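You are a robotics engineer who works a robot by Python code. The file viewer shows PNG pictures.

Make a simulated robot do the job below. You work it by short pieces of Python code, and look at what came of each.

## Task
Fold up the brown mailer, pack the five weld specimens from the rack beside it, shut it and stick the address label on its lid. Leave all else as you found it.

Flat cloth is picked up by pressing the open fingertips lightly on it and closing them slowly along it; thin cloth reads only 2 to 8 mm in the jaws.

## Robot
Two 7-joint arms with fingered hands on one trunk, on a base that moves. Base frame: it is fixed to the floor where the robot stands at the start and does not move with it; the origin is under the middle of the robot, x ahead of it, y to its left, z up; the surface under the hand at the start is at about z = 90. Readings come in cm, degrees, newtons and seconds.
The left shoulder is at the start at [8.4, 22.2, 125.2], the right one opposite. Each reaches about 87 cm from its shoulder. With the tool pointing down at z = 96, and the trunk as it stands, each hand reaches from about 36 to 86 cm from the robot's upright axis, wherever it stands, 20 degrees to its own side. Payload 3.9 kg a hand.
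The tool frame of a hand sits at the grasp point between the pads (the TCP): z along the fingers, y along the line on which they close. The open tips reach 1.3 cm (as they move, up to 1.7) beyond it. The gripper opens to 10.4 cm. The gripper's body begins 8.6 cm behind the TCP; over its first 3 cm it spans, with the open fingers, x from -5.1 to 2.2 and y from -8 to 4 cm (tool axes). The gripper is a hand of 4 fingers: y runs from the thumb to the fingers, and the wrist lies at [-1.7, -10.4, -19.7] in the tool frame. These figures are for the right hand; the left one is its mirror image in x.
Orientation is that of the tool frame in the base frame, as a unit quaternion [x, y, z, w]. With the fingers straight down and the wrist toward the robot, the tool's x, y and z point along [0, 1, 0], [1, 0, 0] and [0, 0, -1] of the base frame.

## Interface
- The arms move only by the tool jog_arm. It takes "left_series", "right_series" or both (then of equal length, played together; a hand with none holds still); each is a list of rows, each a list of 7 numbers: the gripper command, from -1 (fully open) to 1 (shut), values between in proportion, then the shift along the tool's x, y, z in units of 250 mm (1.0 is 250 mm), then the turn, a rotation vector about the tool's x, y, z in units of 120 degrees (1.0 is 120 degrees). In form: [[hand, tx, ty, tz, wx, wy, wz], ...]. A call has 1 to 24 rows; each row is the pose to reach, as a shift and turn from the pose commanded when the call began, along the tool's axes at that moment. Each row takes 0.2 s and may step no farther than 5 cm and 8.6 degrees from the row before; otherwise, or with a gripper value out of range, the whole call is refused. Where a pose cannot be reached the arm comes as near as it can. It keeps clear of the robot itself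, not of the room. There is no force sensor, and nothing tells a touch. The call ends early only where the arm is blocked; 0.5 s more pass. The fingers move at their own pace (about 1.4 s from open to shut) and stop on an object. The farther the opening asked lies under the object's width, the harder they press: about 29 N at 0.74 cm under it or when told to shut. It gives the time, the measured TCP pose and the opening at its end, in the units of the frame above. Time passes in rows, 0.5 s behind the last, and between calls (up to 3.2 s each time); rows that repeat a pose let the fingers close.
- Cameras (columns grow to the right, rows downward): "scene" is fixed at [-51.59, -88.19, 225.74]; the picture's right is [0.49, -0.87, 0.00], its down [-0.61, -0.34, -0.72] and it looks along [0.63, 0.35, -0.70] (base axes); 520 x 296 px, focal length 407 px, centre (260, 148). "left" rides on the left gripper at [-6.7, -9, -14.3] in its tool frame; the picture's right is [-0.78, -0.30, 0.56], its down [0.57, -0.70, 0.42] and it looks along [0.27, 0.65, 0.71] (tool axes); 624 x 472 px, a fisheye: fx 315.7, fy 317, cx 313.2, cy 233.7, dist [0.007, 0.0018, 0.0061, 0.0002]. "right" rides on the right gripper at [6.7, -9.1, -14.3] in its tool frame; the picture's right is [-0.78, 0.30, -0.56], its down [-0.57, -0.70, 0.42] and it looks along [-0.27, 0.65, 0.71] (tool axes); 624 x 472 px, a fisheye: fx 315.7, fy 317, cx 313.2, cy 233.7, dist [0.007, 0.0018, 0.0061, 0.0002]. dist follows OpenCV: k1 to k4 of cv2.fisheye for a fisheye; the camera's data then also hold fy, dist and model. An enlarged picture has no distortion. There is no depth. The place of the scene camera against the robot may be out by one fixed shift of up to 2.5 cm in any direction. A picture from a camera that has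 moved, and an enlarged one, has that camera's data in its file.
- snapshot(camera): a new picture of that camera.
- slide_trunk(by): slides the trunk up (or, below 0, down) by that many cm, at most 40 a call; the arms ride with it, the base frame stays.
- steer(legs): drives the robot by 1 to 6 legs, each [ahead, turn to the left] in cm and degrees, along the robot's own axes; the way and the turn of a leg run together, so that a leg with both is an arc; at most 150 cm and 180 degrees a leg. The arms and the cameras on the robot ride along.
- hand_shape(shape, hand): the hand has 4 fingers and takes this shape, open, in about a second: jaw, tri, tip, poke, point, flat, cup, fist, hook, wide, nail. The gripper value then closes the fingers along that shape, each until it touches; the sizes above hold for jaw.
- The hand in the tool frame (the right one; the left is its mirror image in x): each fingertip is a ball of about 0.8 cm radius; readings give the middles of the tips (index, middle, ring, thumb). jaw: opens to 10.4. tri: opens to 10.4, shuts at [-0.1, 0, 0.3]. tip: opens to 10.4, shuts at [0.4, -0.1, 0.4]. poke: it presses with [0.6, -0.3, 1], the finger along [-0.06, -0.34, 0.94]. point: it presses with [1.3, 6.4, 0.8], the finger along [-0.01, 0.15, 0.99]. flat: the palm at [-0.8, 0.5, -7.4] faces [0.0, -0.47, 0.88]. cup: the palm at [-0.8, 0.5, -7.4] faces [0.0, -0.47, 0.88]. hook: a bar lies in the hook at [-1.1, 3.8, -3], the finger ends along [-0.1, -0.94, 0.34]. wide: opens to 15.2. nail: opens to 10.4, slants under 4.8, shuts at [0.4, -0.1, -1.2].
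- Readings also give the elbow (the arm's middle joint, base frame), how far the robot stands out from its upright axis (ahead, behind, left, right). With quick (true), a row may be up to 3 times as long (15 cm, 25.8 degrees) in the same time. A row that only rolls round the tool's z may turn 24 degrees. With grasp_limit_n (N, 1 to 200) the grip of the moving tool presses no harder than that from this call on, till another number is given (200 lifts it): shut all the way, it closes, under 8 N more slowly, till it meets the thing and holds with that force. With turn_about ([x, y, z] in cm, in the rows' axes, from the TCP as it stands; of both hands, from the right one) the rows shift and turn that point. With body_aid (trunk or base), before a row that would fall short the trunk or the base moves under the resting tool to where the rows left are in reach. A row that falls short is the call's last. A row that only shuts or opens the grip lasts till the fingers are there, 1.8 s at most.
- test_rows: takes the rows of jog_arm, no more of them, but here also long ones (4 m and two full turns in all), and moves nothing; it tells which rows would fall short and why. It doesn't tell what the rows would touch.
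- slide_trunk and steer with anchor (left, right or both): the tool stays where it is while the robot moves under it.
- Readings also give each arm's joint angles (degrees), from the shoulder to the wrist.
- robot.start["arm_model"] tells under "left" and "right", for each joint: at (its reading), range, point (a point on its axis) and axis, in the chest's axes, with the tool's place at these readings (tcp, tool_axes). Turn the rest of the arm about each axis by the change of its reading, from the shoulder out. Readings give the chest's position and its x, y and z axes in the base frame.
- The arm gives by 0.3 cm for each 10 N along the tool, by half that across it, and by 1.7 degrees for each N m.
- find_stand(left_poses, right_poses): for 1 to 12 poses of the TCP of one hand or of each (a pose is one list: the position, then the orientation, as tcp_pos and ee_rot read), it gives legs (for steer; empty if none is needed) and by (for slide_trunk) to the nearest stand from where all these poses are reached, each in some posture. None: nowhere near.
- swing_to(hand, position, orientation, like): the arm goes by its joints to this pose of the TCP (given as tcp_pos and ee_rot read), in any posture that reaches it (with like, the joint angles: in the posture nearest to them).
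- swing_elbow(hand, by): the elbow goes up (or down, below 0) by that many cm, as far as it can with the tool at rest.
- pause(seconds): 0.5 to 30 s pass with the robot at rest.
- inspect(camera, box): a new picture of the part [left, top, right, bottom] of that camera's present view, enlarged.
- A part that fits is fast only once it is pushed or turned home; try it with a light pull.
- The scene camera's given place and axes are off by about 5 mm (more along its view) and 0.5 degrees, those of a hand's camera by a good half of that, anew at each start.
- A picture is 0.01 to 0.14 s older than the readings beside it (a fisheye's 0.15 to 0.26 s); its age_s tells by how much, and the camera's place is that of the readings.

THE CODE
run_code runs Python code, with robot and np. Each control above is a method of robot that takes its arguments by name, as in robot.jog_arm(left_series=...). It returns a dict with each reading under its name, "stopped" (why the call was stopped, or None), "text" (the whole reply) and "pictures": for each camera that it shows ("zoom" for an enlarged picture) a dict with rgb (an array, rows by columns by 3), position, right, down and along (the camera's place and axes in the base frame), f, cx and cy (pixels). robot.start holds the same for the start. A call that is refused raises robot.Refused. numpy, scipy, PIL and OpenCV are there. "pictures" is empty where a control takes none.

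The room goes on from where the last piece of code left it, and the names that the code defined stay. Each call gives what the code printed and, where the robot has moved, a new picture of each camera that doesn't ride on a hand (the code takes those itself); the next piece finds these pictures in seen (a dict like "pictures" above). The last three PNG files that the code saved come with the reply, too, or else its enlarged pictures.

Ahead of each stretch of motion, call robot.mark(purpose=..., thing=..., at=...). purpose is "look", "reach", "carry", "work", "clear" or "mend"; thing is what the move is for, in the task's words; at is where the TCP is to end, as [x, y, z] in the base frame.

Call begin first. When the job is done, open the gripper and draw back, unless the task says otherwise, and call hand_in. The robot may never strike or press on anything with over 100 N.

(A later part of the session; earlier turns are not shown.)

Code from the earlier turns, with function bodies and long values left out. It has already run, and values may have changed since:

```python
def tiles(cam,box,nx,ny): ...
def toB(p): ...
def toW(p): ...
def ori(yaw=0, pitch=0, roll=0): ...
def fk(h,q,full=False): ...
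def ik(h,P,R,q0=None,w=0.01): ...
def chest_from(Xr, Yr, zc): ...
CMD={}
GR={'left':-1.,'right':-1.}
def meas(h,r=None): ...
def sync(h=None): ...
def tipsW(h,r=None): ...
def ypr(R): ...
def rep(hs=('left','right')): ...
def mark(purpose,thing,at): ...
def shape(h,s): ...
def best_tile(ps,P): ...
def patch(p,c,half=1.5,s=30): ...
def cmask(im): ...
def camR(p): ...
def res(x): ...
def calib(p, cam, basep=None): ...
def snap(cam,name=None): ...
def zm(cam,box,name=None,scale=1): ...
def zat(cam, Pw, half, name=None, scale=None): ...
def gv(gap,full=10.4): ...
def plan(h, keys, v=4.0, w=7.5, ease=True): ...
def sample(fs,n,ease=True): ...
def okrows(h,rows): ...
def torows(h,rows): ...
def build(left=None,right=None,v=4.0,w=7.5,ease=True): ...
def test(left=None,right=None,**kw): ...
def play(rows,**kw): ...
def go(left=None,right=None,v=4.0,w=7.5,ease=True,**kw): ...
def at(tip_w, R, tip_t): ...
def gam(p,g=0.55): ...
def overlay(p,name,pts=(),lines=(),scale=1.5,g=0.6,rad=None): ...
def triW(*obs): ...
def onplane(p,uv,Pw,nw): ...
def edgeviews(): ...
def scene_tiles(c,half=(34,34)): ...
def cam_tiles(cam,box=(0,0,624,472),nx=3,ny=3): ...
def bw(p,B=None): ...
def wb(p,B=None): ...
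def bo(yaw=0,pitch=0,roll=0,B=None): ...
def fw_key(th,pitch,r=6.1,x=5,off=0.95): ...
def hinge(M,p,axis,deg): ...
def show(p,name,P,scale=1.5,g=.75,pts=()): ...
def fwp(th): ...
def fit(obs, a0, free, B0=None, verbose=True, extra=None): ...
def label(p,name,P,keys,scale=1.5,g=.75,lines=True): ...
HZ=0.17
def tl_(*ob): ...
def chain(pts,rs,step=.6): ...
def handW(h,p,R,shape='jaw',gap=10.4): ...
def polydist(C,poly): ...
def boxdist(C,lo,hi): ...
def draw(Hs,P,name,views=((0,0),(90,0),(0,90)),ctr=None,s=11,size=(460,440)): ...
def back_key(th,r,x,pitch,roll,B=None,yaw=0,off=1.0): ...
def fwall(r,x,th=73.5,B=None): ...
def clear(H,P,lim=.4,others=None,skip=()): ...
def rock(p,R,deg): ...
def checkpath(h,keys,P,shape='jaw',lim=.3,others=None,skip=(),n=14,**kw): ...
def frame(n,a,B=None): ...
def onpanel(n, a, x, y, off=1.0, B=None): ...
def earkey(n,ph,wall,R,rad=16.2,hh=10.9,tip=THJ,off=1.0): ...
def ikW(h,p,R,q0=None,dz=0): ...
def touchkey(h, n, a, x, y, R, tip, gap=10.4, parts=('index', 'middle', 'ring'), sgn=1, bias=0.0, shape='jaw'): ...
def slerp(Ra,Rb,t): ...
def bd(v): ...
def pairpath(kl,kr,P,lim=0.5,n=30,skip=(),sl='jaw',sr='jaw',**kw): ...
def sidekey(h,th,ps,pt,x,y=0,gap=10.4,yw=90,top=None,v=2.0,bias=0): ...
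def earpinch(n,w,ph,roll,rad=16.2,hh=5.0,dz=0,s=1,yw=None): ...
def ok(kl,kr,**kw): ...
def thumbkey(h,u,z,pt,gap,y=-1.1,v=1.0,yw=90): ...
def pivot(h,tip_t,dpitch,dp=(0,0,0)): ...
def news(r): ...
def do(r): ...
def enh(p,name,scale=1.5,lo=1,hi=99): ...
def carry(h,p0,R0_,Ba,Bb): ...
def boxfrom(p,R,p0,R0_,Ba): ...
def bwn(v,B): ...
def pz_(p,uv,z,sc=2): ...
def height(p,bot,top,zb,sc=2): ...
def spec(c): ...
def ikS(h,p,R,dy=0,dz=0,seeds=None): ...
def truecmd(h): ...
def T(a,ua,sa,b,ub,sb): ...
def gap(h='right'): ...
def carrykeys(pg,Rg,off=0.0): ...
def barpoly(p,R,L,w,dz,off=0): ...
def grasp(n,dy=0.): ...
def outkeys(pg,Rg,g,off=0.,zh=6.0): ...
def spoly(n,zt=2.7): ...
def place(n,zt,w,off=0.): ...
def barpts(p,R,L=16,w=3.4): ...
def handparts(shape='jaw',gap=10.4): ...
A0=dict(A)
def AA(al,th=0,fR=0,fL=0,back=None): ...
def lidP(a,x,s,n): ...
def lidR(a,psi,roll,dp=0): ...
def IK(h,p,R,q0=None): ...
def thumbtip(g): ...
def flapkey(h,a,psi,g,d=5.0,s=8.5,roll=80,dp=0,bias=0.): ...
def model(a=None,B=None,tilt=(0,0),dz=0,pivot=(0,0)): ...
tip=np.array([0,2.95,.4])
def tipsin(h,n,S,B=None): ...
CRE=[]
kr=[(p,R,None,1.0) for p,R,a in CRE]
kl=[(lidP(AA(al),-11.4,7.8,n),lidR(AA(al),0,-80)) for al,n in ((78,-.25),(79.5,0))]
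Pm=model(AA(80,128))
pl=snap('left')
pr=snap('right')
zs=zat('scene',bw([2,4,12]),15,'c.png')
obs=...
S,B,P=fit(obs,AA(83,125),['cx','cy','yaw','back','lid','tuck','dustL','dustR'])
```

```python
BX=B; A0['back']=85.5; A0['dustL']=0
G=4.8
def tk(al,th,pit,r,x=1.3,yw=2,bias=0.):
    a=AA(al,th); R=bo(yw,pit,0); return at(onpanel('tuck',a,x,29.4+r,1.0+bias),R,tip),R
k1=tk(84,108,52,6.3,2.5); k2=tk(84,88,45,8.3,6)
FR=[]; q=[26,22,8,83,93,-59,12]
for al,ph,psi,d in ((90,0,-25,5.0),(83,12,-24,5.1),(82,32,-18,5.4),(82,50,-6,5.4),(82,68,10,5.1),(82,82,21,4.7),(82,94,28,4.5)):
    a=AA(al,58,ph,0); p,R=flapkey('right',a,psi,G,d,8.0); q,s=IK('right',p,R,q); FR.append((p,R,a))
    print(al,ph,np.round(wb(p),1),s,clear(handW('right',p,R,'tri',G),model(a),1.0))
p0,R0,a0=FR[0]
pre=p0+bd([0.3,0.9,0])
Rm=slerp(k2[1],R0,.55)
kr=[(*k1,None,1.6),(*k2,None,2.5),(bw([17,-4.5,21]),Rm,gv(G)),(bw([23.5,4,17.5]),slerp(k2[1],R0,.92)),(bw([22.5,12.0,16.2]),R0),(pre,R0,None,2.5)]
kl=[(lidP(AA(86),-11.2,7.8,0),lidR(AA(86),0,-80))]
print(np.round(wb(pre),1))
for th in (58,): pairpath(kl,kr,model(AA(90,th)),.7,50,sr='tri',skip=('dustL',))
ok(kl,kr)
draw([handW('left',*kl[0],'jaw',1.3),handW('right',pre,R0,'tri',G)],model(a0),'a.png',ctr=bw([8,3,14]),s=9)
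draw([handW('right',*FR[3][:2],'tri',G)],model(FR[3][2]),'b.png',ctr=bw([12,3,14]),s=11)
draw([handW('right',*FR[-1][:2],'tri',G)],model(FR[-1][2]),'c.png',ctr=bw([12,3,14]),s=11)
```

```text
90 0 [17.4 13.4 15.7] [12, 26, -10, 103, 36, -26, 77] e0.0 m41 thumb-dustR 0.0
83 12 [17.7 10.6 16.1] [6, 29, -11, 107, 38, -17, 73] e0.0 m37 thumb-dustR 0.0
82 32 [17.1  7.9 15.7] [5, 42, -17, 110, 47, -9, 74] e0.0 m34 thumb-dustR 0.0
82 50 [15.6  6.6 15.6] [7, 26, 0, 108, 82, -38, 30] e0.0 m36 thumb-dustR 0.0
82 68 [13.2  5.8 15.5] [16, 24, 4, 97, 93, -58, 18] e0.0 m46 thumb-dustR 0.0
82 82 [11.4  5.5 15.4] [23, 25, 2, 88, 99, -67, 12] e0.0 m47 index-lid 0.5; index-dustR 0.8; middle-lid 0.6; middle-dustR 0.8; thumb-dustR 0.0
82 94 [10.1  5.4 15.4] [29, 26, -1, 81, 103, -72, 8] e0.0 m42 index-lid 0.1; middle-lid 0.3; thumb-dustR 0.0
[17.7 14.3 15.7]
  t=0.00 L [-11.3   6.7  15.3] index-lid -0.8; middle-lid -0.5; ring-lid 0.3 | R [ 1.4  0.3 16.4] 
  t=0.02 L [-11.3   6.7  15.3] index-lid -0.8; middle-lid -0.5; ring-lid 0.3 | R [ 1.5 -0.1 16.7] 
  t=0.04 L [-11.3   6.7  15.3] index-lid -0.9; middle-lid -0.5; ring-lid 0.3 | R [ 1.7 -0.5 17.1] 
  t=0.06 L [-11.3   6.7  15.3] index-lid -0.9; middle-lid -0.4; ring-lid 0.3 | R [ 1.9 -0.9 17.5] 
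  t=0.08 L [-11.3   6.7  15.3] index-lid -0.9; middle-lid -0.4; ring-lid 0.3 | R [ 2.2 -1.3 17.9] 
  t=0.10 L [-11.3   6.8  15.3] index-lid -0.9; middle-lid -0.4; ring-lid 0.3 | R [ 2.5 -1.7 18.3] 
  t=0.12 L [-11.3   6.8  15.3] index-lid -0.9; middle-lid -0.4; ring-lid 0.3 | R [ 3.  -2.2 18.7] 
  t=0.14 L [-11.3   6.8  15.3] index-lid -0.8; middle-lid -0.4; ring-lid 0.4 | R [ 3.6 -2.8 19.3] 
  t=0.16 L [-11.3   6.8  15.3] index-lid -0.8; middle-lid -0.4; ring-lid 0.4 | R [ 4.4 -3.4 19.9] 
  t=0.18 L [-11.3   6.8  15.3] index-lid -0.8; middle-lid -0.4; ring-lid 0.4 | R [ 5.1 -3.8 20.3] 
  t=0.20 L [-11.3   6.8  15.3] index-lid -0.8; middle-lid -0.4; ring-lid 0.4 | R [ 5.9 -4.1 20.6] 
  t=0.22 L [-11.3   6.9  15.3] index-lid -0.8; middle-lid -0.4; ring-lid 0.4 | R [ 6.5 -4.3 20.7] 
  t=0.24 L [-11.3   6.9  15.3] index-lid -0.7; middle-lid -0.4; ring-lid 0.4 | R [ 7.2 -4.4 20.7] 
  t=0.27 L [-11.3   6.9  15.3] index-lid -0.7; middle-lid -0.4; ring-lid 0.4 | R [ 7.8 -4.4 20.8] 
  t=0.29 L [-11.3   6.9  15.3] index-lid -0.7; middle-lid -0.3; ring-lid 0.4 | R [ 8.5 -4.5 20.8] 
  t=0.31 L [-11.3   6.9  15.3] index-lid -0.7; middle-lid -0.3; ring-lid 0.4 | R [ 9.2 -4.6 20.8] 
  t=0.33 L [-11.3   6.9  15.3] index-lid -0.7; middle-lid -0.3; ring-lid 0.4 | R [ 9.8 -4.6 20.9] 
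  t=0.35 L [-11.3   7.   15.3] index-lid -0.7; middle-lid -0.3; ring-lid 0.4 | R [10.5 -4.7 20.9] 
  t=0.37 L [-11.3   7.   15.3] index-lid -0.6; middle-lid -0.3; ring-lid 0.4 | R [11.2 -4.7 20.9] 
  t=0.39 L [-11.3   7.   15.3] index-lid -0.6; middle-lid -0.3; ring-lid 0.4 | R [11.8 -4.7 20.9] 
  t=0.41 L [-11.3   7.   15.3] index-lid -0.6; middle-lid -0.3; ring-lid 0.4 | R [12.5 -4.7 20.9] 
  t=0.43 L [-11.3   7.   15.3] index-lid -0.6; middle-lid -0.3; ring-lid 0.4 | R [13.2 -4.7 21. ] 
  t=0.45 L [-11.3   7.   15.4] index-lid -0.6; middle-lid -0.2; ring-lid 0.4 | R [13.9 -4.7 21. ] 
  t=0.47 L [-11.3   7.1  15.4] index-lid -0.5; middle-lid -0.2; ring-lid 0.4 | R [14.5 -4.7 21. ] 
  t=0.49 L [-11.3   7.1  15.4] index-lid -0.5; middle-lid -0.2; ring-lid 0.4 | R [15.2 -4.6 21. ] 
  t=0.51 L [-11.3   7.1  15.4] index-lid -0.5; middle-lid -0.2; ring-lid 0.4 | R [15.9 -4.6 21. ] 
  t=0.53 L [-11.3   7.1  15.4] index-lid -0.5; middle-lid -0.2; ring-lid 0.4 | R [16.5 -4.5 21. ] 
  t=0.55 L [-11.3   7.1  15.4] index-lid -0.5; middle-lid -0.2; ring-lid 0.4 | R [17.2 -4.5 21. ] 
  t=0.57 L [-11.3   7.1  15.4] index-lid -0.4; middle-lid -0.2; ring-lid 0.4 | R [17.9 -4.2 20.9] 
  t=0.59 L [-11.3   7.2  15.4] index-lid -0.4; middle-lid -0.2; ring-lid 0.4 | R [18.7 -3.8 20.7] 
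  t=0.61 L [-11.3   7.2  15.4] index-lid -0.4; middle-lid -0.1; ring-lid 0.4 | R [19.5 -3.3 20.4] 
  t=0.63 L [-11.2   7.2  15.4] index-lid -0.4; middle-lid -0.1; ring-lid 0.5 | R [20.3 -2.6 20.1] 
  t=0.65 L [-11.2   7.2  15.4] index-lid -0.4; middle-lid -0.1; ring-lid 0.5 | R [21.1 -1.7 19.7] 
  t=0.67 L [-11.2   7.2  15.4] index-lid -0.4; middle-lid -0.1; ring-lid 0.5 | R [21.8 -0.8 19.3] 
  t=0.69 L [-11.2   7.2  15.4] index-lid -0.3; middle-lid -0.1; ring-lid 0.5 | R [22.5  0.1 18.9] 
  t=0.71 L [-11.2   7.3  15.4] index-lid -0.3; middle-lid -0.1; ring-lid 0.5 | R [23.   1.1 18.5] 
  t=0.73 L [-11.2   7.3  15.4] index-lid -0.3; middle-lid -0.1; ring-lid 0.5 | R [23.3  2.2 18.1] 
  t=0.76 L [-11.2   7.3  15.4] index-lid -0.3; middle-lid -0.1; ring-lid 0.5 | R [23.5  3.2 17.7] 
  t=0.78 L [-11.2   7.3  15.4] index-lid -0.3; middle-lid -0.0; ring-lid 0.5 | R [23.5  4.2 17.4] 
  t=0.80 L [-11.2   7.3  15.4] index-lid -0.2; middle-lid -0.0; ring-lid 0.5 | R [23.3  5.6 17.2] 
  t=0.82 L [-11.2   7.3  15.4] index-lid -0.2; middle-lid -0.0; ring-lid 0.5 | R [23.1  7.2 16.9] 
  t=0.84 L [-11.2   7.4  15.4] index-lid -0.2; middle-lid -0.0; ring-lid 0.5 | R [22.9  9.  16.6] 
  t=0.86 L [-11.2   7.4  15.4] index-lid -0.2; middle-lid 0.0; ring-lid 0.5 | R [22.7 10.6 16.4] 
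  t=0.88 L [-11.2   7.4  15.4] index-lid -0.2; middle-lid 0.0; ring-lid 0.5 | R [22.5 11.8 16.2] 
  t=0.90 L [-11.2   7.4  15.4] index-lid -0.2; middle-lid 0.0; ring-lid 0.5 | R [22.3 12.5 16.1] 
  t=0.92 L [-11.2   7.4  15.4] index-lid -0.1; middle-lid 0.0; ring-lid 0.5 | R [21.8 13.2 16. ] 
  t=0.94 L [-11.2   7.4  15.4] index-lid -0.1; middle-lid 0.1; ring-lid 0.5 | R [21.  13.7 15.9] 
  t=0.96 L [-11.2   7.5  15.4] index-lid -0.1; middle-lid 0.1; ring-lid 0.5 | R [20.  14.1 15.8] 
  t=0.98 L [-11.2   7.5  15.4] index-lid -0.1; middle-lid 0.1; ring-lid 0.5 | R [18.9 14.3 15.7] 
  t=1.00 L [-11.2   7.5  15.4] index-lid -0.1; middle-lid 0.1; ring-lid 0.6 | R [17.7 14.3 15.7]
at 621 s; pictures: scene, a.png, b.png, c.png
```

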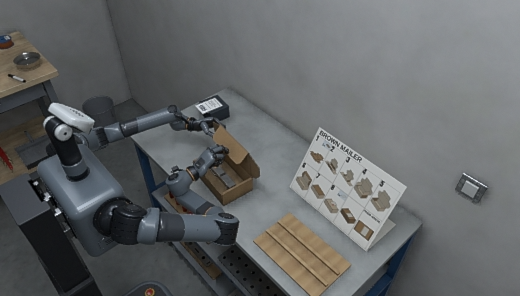

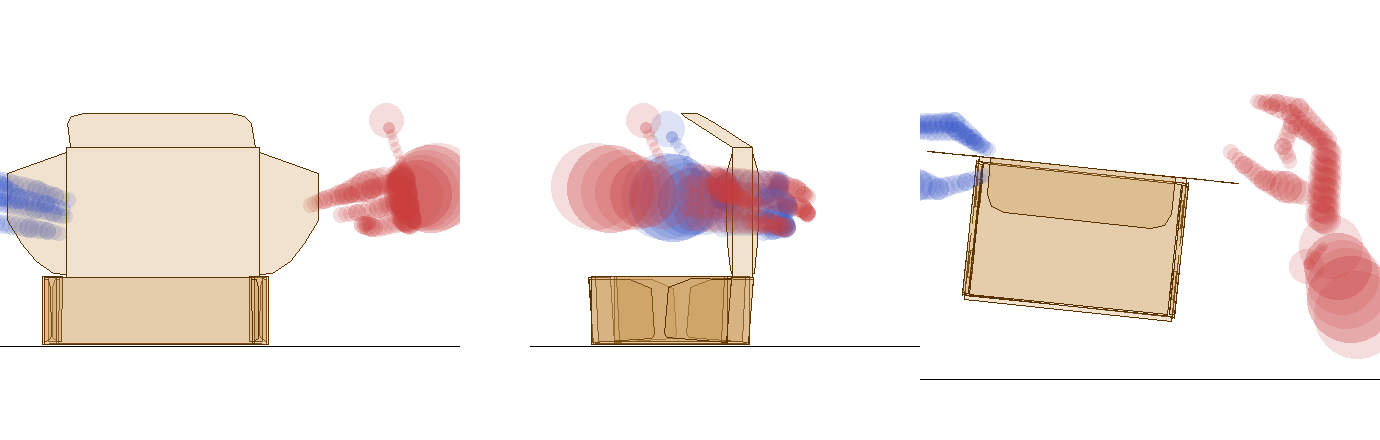

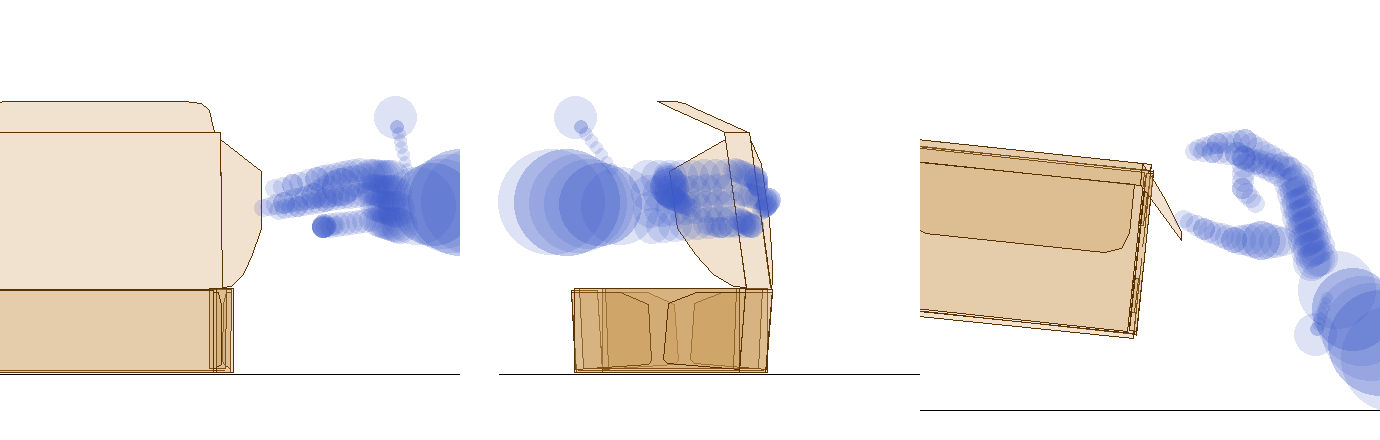

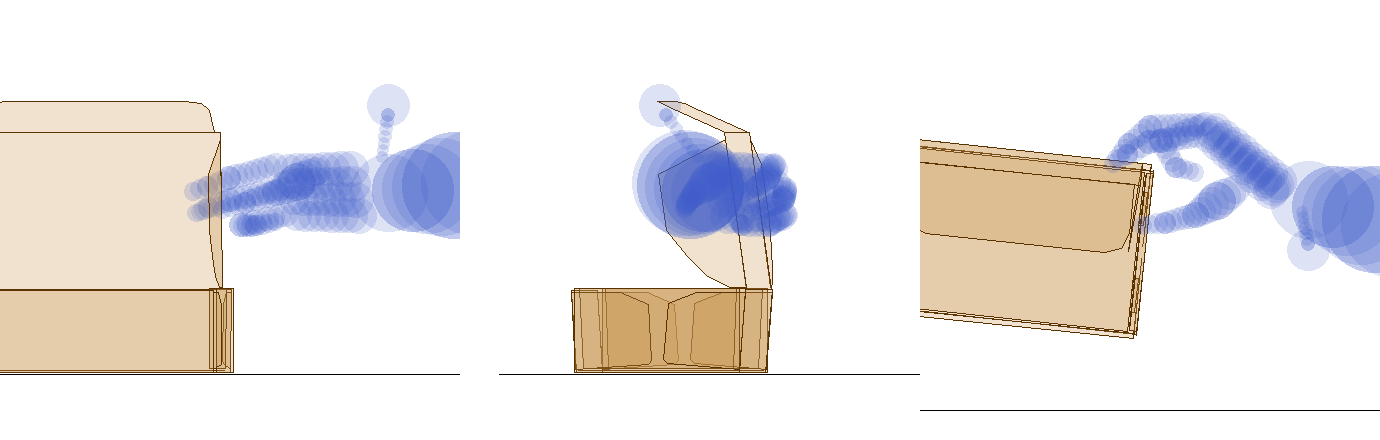

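```python
a0=AA(90,58,0,0); p0,R0=flapkey('right',a0,-18,G,5.1,8.0)
pre=p0+bd([0.3,0.8,0])
kr=[(*k1,None,1.6),(*k2,None,2.5),(bw([17,-4.5,21]),slerp(k2[1],R0,.55),gv(G)),(bw([23.0,4,17.5]),slerp(k2[1],R0,.92)),(bw([22.0,12.0,16.2]),R0),(pre,R0,None,2.5)]
checkpath('right',kr,model(a0),'tri',lim=.7,n=50)
ok(kl,kr)
mark('reach','right dust flap of the lid',pre)
go(kl,kr)
rep()
Pm=model(AA(90,55))
pl=snap('left'); show(pl,'a.png',Pm)
pr=snap('right'); show(pr,'b.png',Pm)
zs=zat('scene',bw([4,4,14]),17,'c.png'); show(zs,'c.png',Pm,2)
```

```text
left tcp [-3.81  4.16 15.61] ypr [ -5.8   4.1 -80.1] dev [-0.08  0.09  0.18] 0.2 gap 1.28 jaw
   tips(tool) [[-0.83, 1.45, 0.42], [1.16, 1.47, 0.42], [3.03, 1.36, -0.05], [0.03, -1.55, 0.28]] 
   tips(W) [[-3.12, 5.49, 16.46], [-3.44, 5.69, 14.5], [-4.22, 5.78, 12.74], [-3.7, 2.6, 15.42]] 
   q [33.7, 48.0, -28.8, 85.3, 128.8, -34.8, 9.2] elbow [-35. -38.  21.]
right tcp [25.4   7.55 15.75] ypr [-24.1   0.3  80.1] dev [-0.03  0.06  0.06] 0.3 gap 4.72 tri
   tips(tool) [[1.02, 3.16, 0.43], [-1.07, 3.23, 0.4], [-3.0, -0.73, -5.37], [-0.02, -3.23, 0.35]] 
   tips(W) [[26.14, 10.67, 16.69], [26.52, 10.59, 14.64], [30.4, 4.52, 13.72], [23.77, 4.74, 15.66]] 
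   q [22.2, 52.9, -35.5, 88.4, -10.1, 3.3, 150.2] elbow [ 50. -43.  19.]
at 625 s; pictures: scene, a.png, b.png, c.png
```

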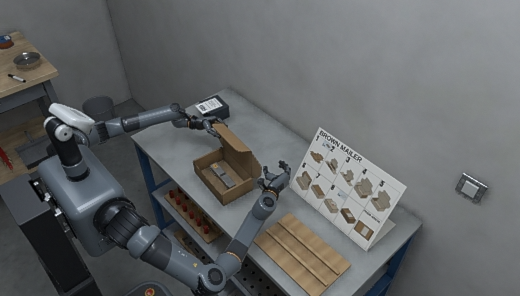

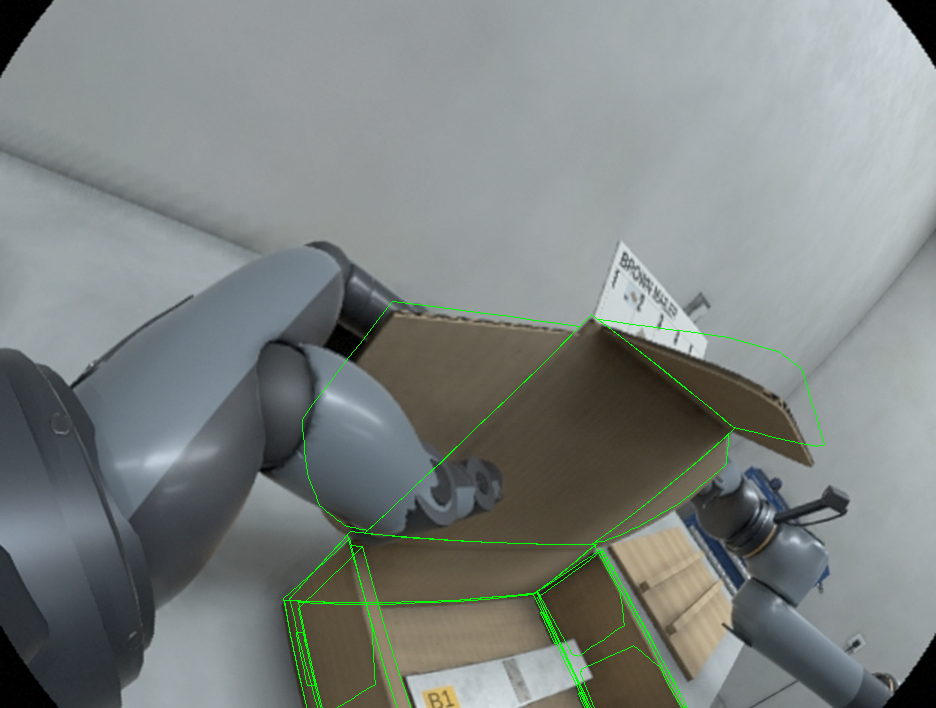

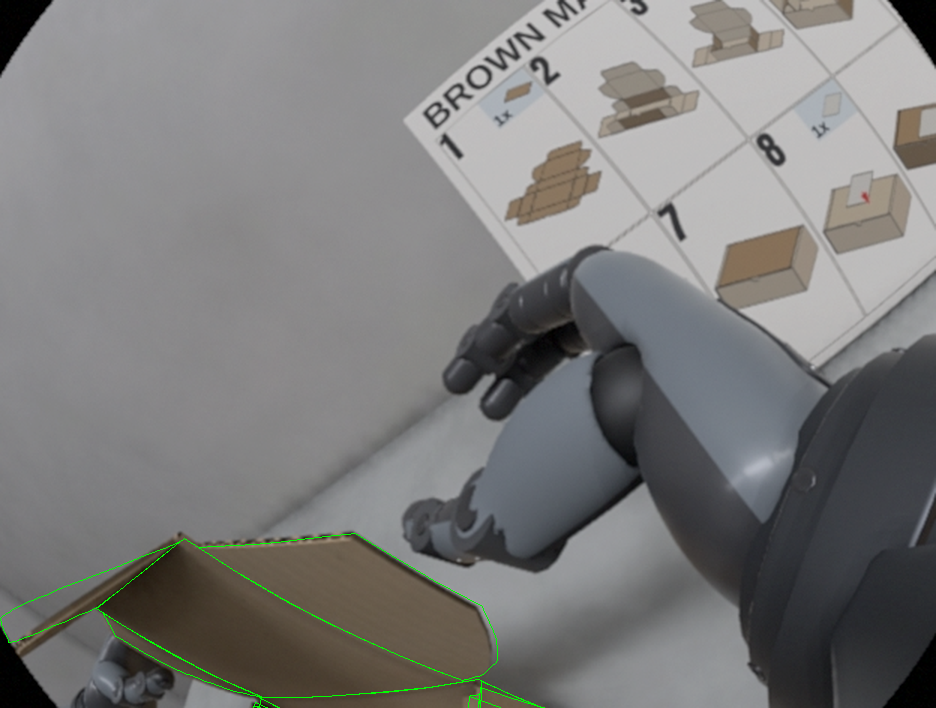

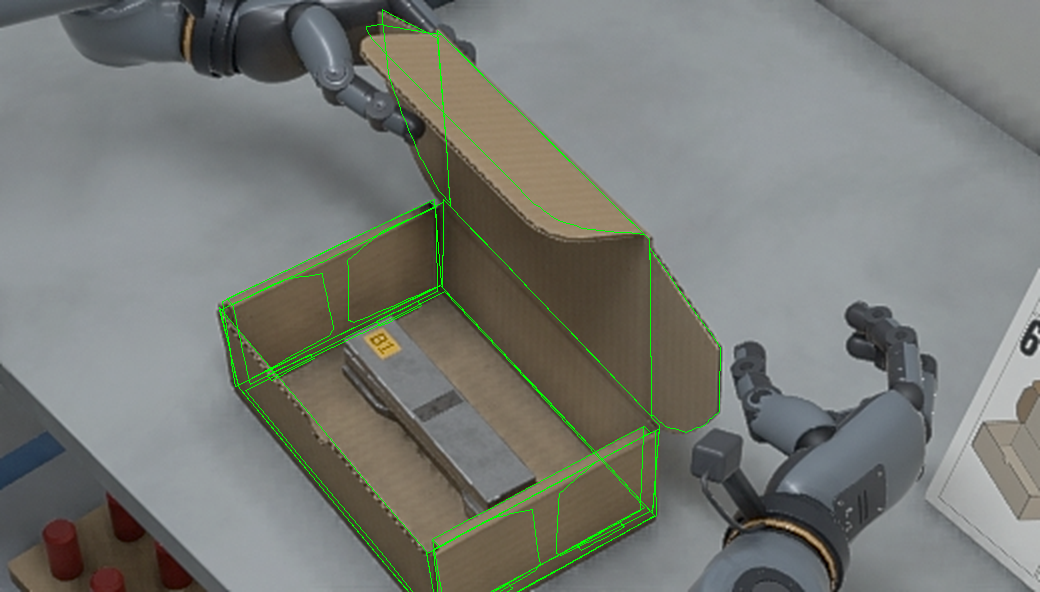

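```python
FR=[]
for al,ph,psi,d in ((90,0,-17,5.2),(83,12,-16,5.2),(82,32,-12,5.4),(82,50,-3,5.4)):
    a=AA(al,63,ph,0); p,R=flapkey('right',a,psi,G,d,8.0); FR.append((p,R,a)); print(np.round(wb(p),2))
kr=[(p,R,None,1.2) for p,R,a in FR]
FR2=[flapkey('right',AA(82,63,ph,0),psi,G,d,8.0) for ph,psi,d in ((68,10,5.1),(82,21,4.7),(94,28,4.5))]
ok(None,kr+FR2)
mark('work','fold the right dust flap',kr[-1][0])
go(None,kr,w=5)
rep()
Pm=model(AA(82,63,50))
pl=snap('left'); show(pl,'a.png',Pm)
pr=snap('right'); show(pr,'b.png',Pm)
zs=zat('scene',bw([4,4,14]),17,'c.png'); show(zs,'c.png',Pm,2)
```

```text
[17.19 13.08 15.69]
[17.33 10.46 16.05]
[16.78  7.96 15.76]
[15.36  6.59 15.57]
left tcp [-3.81  4.12 15.58] ypr [ -5.9   4.  -80.1] dev [-0.08  0.05  0.15] 0.1 gap 1.32 jaw
   tips(tool) [[-0.83, 1.45, 0.42], [1.16, 1.47, 0.42], [3.03, 1.36, -0.05], [-0.1, -1.62, 0.32]] 
   tips(W) [[-3.11, 5.45, 16.43], [-3.43, 5.64, 14.47], [-4.21, 5.74, 12.71], [-3.65, 2.48, 15.51]] 
   q [33.6, 48.1, -28.8, 85.4, 128.8, -34.8, 9.2] elbow [-35. -37.  20.]
right tcp [22.68  0.43 15.52] ypr [-9.1  8.2 80.5] dev [ 0.09  0.04 -0.05] 0.2 gap 4.75 tri
   tips(tool) [[1.02, 3.16, 0.43], [-1.07, 3.23, 0.4], [-3.0, -0.73, -5.37], [0.02, -3.32, 0.21]] 
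   tips(W) [[22.57, 3.48, 16.9], [23.0, 3.78, 14.87], [28.34, -0.91, 13.37], [21.96, -2.78, 15.03]] 
   q [14.9, 53.9, -32.0, 92.4, -12.9, 19.9, 142.8] elbow [ 50. -46.  18.]
at 627 s; pictures: scene, a.png, b.png, c.png
```

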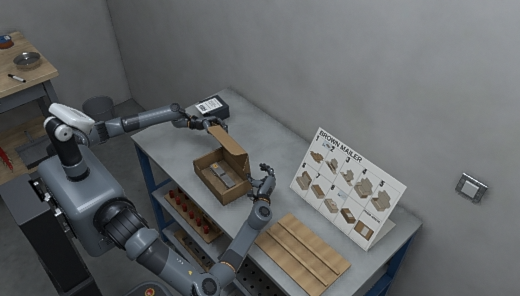

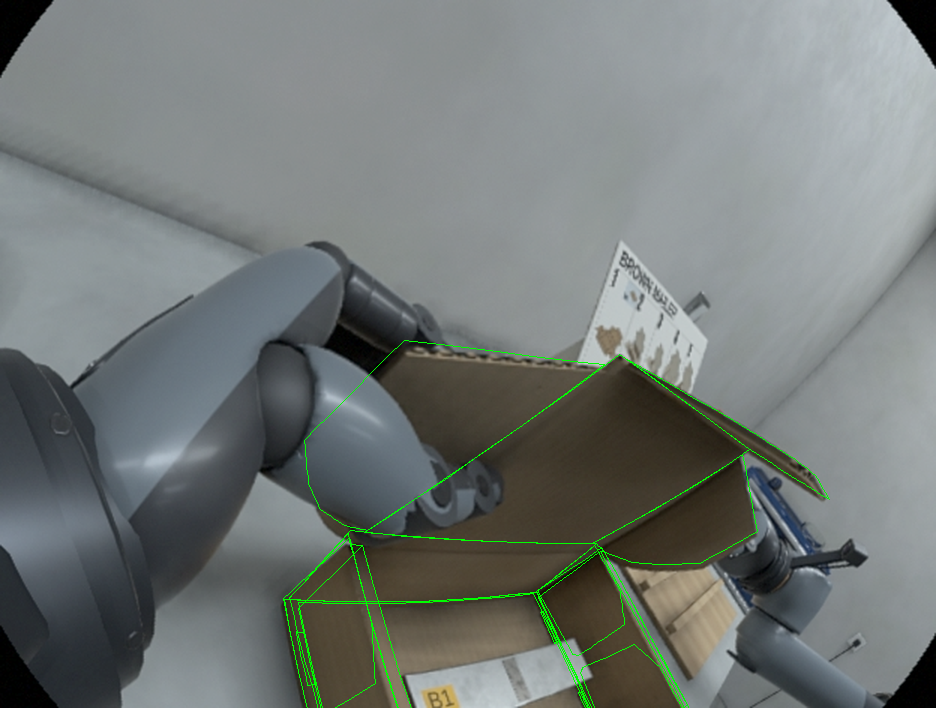

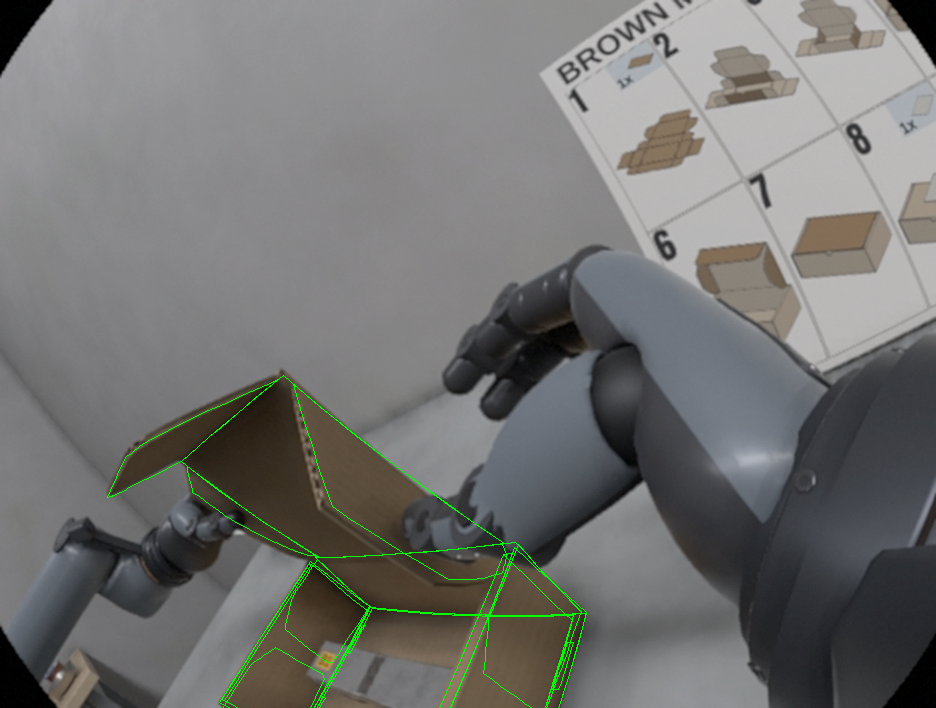

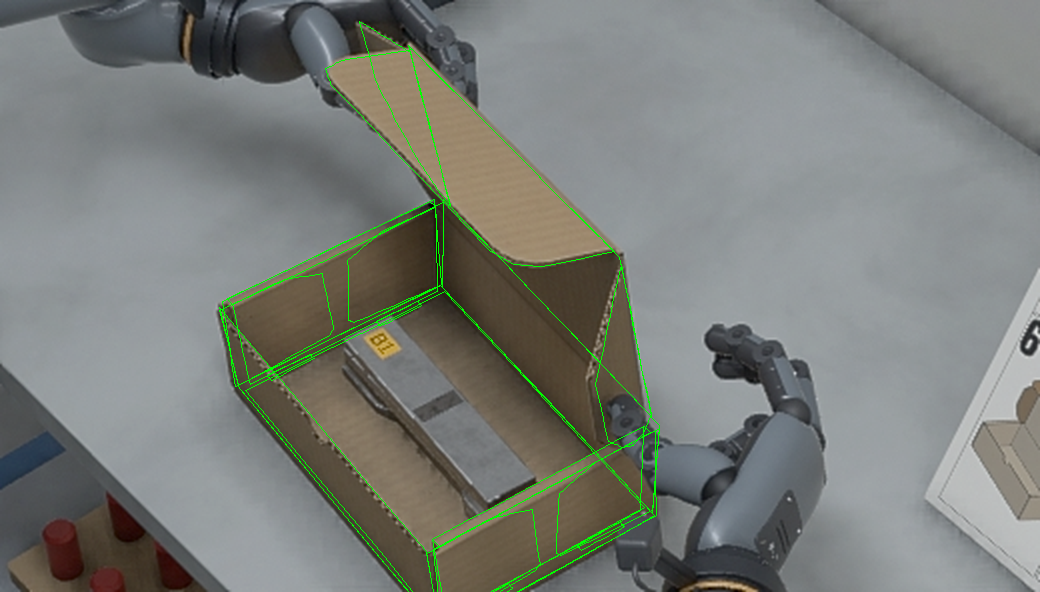

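```python
def tst(h,keys):
    t=robot.test_rows(**{h+'_series':torows(h,[(k[0],k[1],GR[h]) for k in keys])})['text']; print(t)
LOW=[flapkey('right',AA(al,63,93,0),28,G,4.5,8.0) for al in (70,57,45)]
tst('right',FR2+LOW)
q=None
for p,R in FR2+LOW:
    q,s=IK('right',p,R,q); print(s)
```

```text
every row is in reach
right fingertips at the last pose, as now bent (base frame): [[43.3, -24.3, 104.6], [44.7, -25.2, 103.3], [41.9, -31.8, 102.3], [39.1, -25.9, 100.0]]
[53, 73, -83, 96, 44, 33, 107] e0.0 m48
[61, 67, -92, 84, 32, 45, 120] e0.0 m51
[65, 62, -95, 76, 26, 52, 126] e0.0 m46
[58, 64, -87, 80, 23, 49, 113] e0.0 m58
[49, 64, -78, 83, 19, 48, 100] e0.0 m60
[42, 62, -70, 84, 14, 48, 89] e0.0 m59
at 627 s; pictures: scene
```

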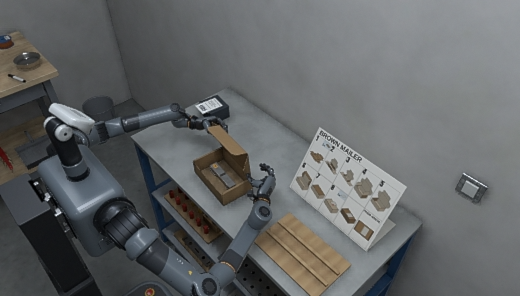

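```python
kr=[(p,R,None,1.3) for p,R in FR2]
ok(None,kr)
mark('work','fold the right dust flap',kr[-1][0])
go(None,kr,w=6)
a0=AA(85,63,93,0); p0,R0=flapkey('left',a0,-15,G,5.1,8.0); preL=p0+bd([-0.3,0.8,0])
RLc=CMD['left'][1]; a=AA(84,63,93,0)
kl=[(lidP(a,-17.5,7.8,0),slerp(RLc,R0,.15),gv(2.0),2.5),(lidP(a,-21.3,7.9,-1.0),slerp(RLc,R0,.5),gv(3.6)),(lidP(a,-21.3,8,-5.0),R0,gv(G)),(preL,R0,None,2.5)]
checkpath('left',kl,model(a),'jaw',lim=.25,n=50)
ok(kl,None)
mark('reach','left dust flap of the lid',preL)
go(kl,None)
rep()
Pm=model(AA(83,63,93))
pl=snap('left'); show(pl,'a.png',Pm)
pr=snap('right'); show(pr,'b.png',Pm)
zs=zat('scene',bw([-2,4,14]),17,'c.png'); show(zs,'c.png',Pm,2)
```

```text
left tcp [-9.13 10.21 16.32] ypr [  9.5   4.9 -81.5] dev [ 0.05 -0.13  0.22] 0.5 gap 4.73 jaw
   tips(tool) [[-1.03, 3.02, 0.4], [1.05, 3.19, 0.36], [3.21, 3.19, 0.03], [0.04, -3.31, 0.19]] 
   tips(W) [[-9.07, 13.19, 17.53], [-9.47, 13.47, 15.5], [-10.13, 13.54, 13.42], [-8.41, 6.99, 15.97]] 
   q [35.1, 48.6, -28.6, 81.2, 126.0, -22.9, 12.9] elbow [-35. -37.  21.]
right tcp [17.39 -0.41 15.42] ypr [22.2  7.3 76.1] dev [ 0.21 -0.15  0.03] 0.2 gap 4.4 tri
   tips(tool) [[0.92, 3.05, 0.39], [-1.07, 2.89, 0.47], [-3.05, -0.55, -5.47], [0.02, -3.19, 0.33]] 
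   tips(W) [[15.73, 2.07, 16.6], [16.07, 2.3, 14.64], [23.11, 1.56, 13.71], [18.28, -3.46, 14.96]] 
   q [41.4, 52.1, -54.1, 67.1, -15.1, 54.4, 148.4] elbow [ 47. -36.  23.]
at 631 s; pictures: scene, a.png, b.png, c.png
```

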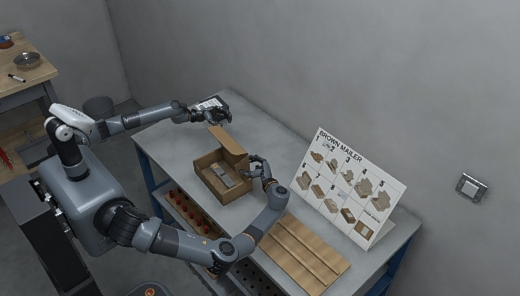

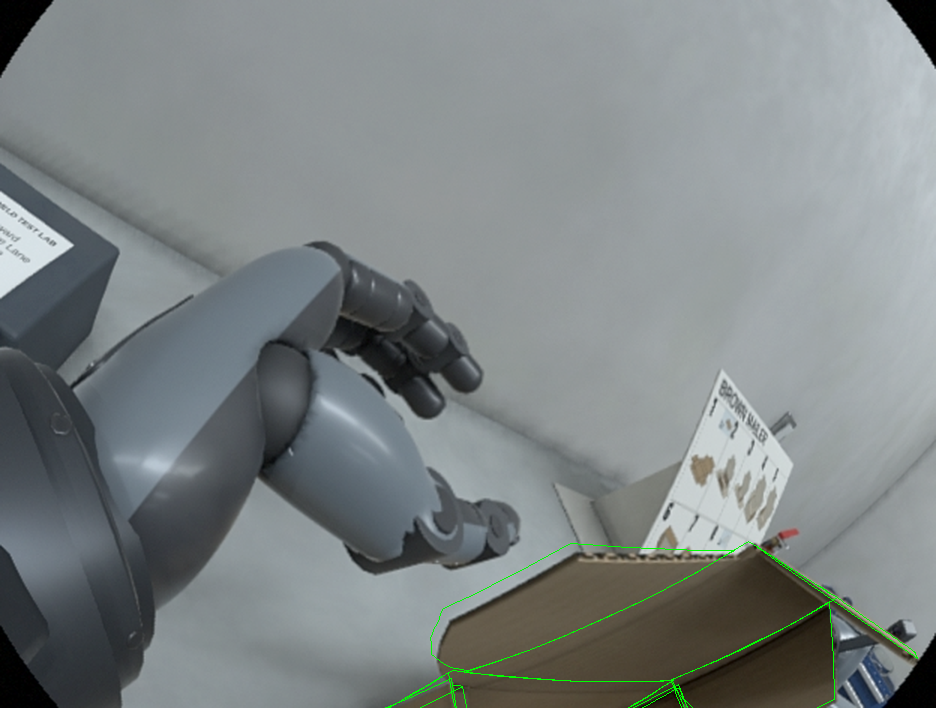

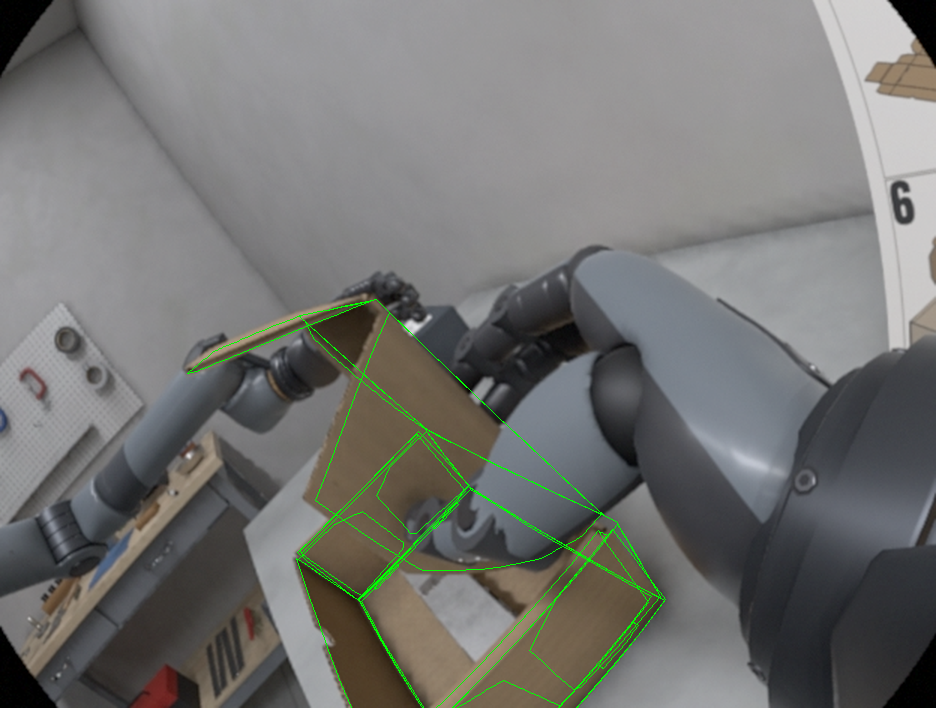

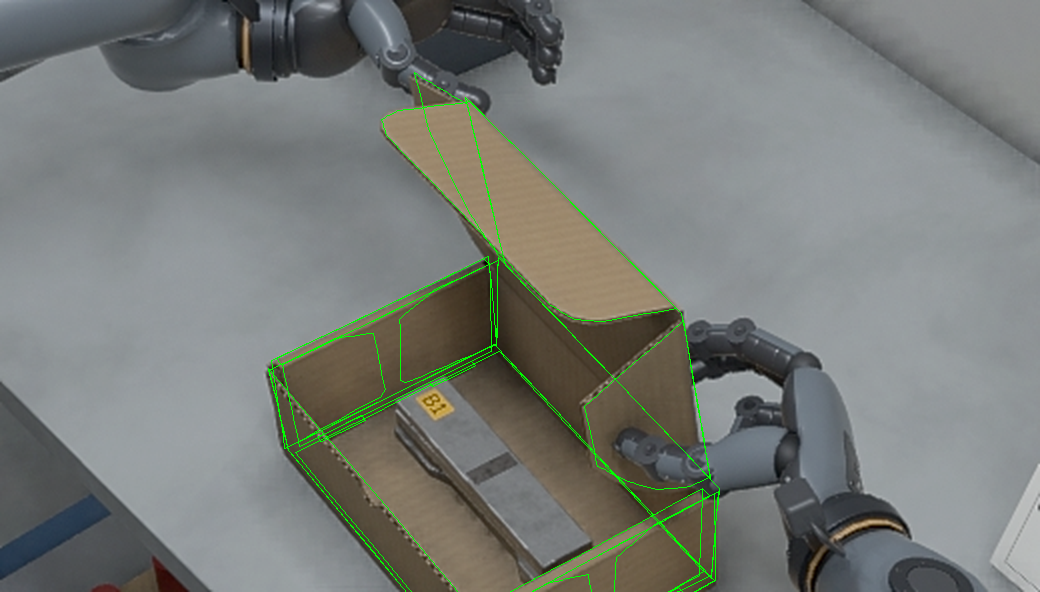

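```python
FL=[flapkey('left',AA(al,63,93,ph),psi,G,d,8.0) for al,ph,psi,d in ((83,4,-15,5.2),(80,15,-14,5.2),(79,33,-10,5.3),(80,52,-2,5.3))]
FL2=[flapkey('left',AA(al,63,93,ph),psi,G,d,8.0) for al,ph,psi,d in ((81,68,10,5.0),(82,82,21,4.7),(82,94,28,4.5))]
kl=[(p,R,None,1.3) for p,R in FL]
ok(kl+FL2,None)
mark('work','fold the left dust flap',kl[-1][0])
go(kl,None,w=5)
rep()
Pm=model(AA(80,63,93,52))
pl=snap('left'); show(pl,'a.png',Pm)
zs=zat('scene',bw([-2,4,14]),17,'c.png'); show(zs,'c.png',Pm,2)
```

```text
left tcp [-7.77  3.36 15.49] ypr [ -3.8  10.1 -80.7] dev [-0.02  0.11 -0.01] 0.3 gap 4.71 jaw
   tips(tool) [[-1.03, 3.02, 0.4], [1.05, 3.19, 0.36], [3.21, 3.19, 0.03], [0.01, -3.16, 0.29]] 
   tips(W) [[-7.03, 6.13, 16.95], [-7.37, 6.67, 14.97], [-8.02, 7.08, 12.92], [-7.69, 0.25, 14.88]] 
   q [26.8, 46.9, -19.6, 85.5, 130.7, -38.7, 0.1] elbow [-35. -40.  19.]
right tcp [17.35 -0.44 15.4 ] ypr [22.4  7.3 76.1] dev [ 0.17 -0.18  0.01] 0.3 gap 4.87 tri
   tips(tool) [[0.96, 3.17, 0.41], [-1.11, 3.16, 0.33], [-3.03, -0.67, -5.44], [-0.02, -3.43, 0.28]] 
   tips(W) [[15.61, 2.13, 16.63], [16.05, 2.57, 14.65], [23.08, 1.42, 13.7], [18.4, -3.68, 14.88]] 
   q [41.3, 52.1, -54.1, 67.1, -15.1, 54.4, 148.3] elbow [ 47. -36.  23.]
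at 633 s; pictures: scene, a.png, c.png
```

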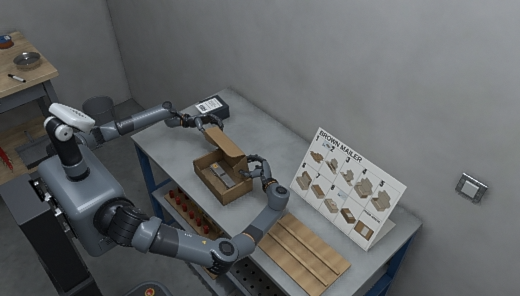

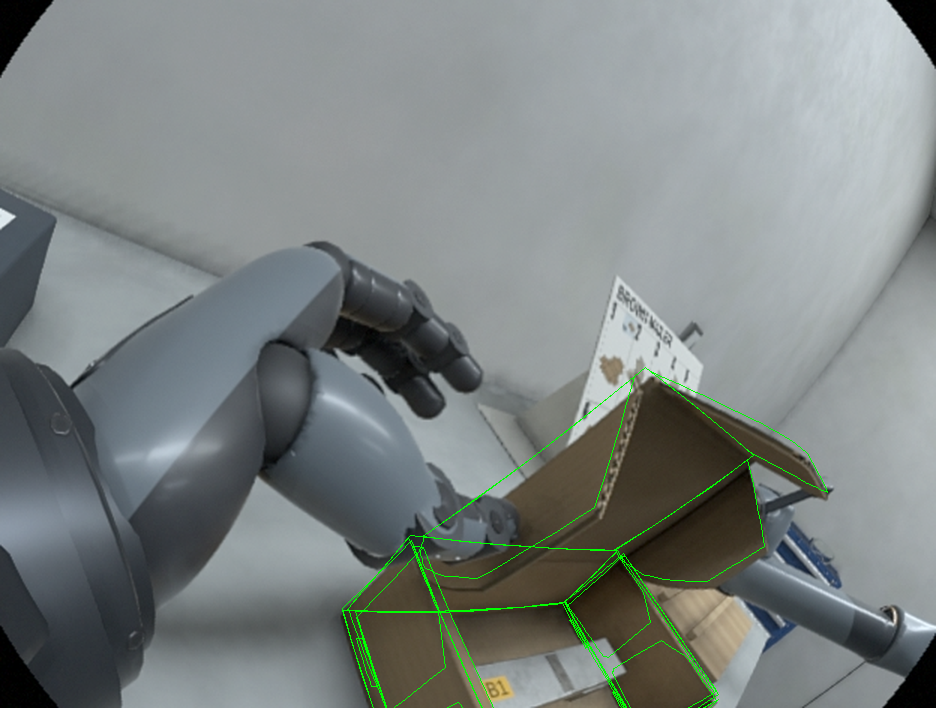

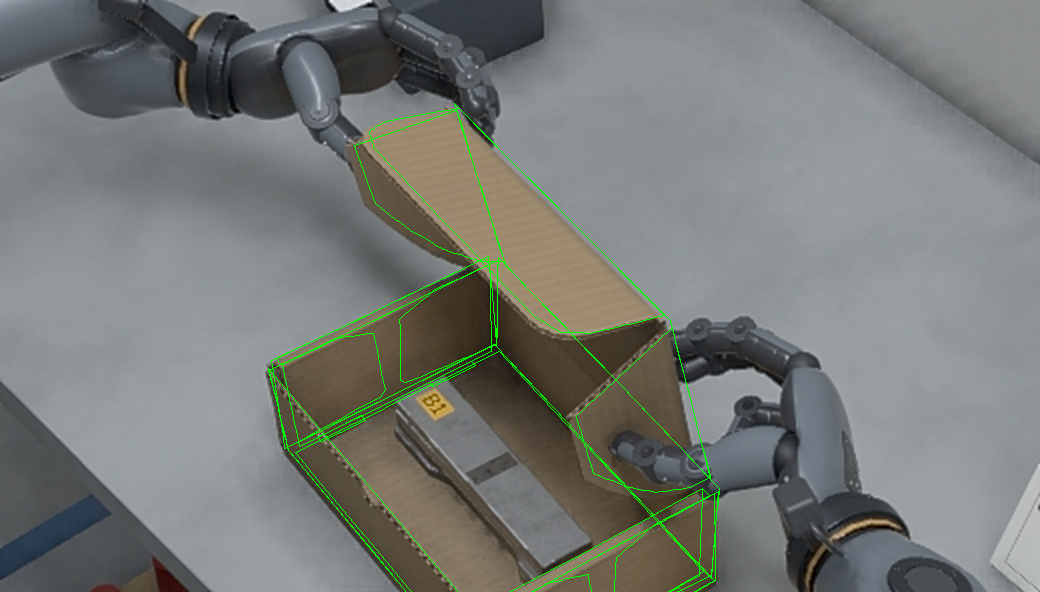

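```python
FL2=[flapkey('left',AA(al,63,93,ph),psi,G,d,8.0) for al,ph,psi,d in ((79,68,10,5.0),(80,82,21,4.7),(81,94,28,4.5))]
kl=[(p,R,None,1.3) for p,R in FL2]
ok(kl,None)
mark('work','fold the left dust flap',kl[-1][0])
go(kl,None,w=6)
rep()
Pm=model(AA(80,63,93,93))
pl=snap('left'); show(pl,'a.png',Pm)
pr=snap('right'); show(pr,'b.png',Pm)
zs=zat('scene',bw([0,4,13]),14,'c.png'); show(zs,'c.png',Pm,2)
```

```text
left tcp [-2.84  1.66 15.58] ypr [-34.5   8.1 -75.5] dev [-0.01 -0.04  0.23] 0.3 gap 4.9 jaw
   tips(tool) [[-1.03, 3.02, 0.4], [1.05, 3.19, 0.36], [3.21, 3.19, 0.03], [-0.08, -3.47, 0.16]] 
   tips(W) [[-0.69, 3.66, 16.89], [-0.89, 4.35, 14.93], [-1.44, 5.07, 12.95], [-4.64, -1.27, 15.13]] 
   q [48.5, 35.0, -23.7, 55.4, 128.5, -76.0, -8.2] elbow [-28. -31.  22.]
right tcp [17.34 -0.34 15.36] ypr [22.3  7.1 76.1] dev [ 0.15 -0.08 -0.03] 0.1 gap 4.69 tri
   tips(tool) [[0.96, 3.17, 0.41], [-1.11, 3.16, 0.33], [-3.03, -0.67, -5.44], [0.02, -3.07, 0.2]] 
   tips(W) [[15.6, 2.23, 16.58], [16.05, 2.67, 14.6], [23.07, 1.51, 13.65], [18.31, -3.23, 14.95]] 
   q [41.4, 52.1, -54.1, 67.0, -15.1, 54.4, 148.4] elbow [ 47. -36.  23.]
at 635 s; pictures: scene, a.png, b.png, c.png
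```

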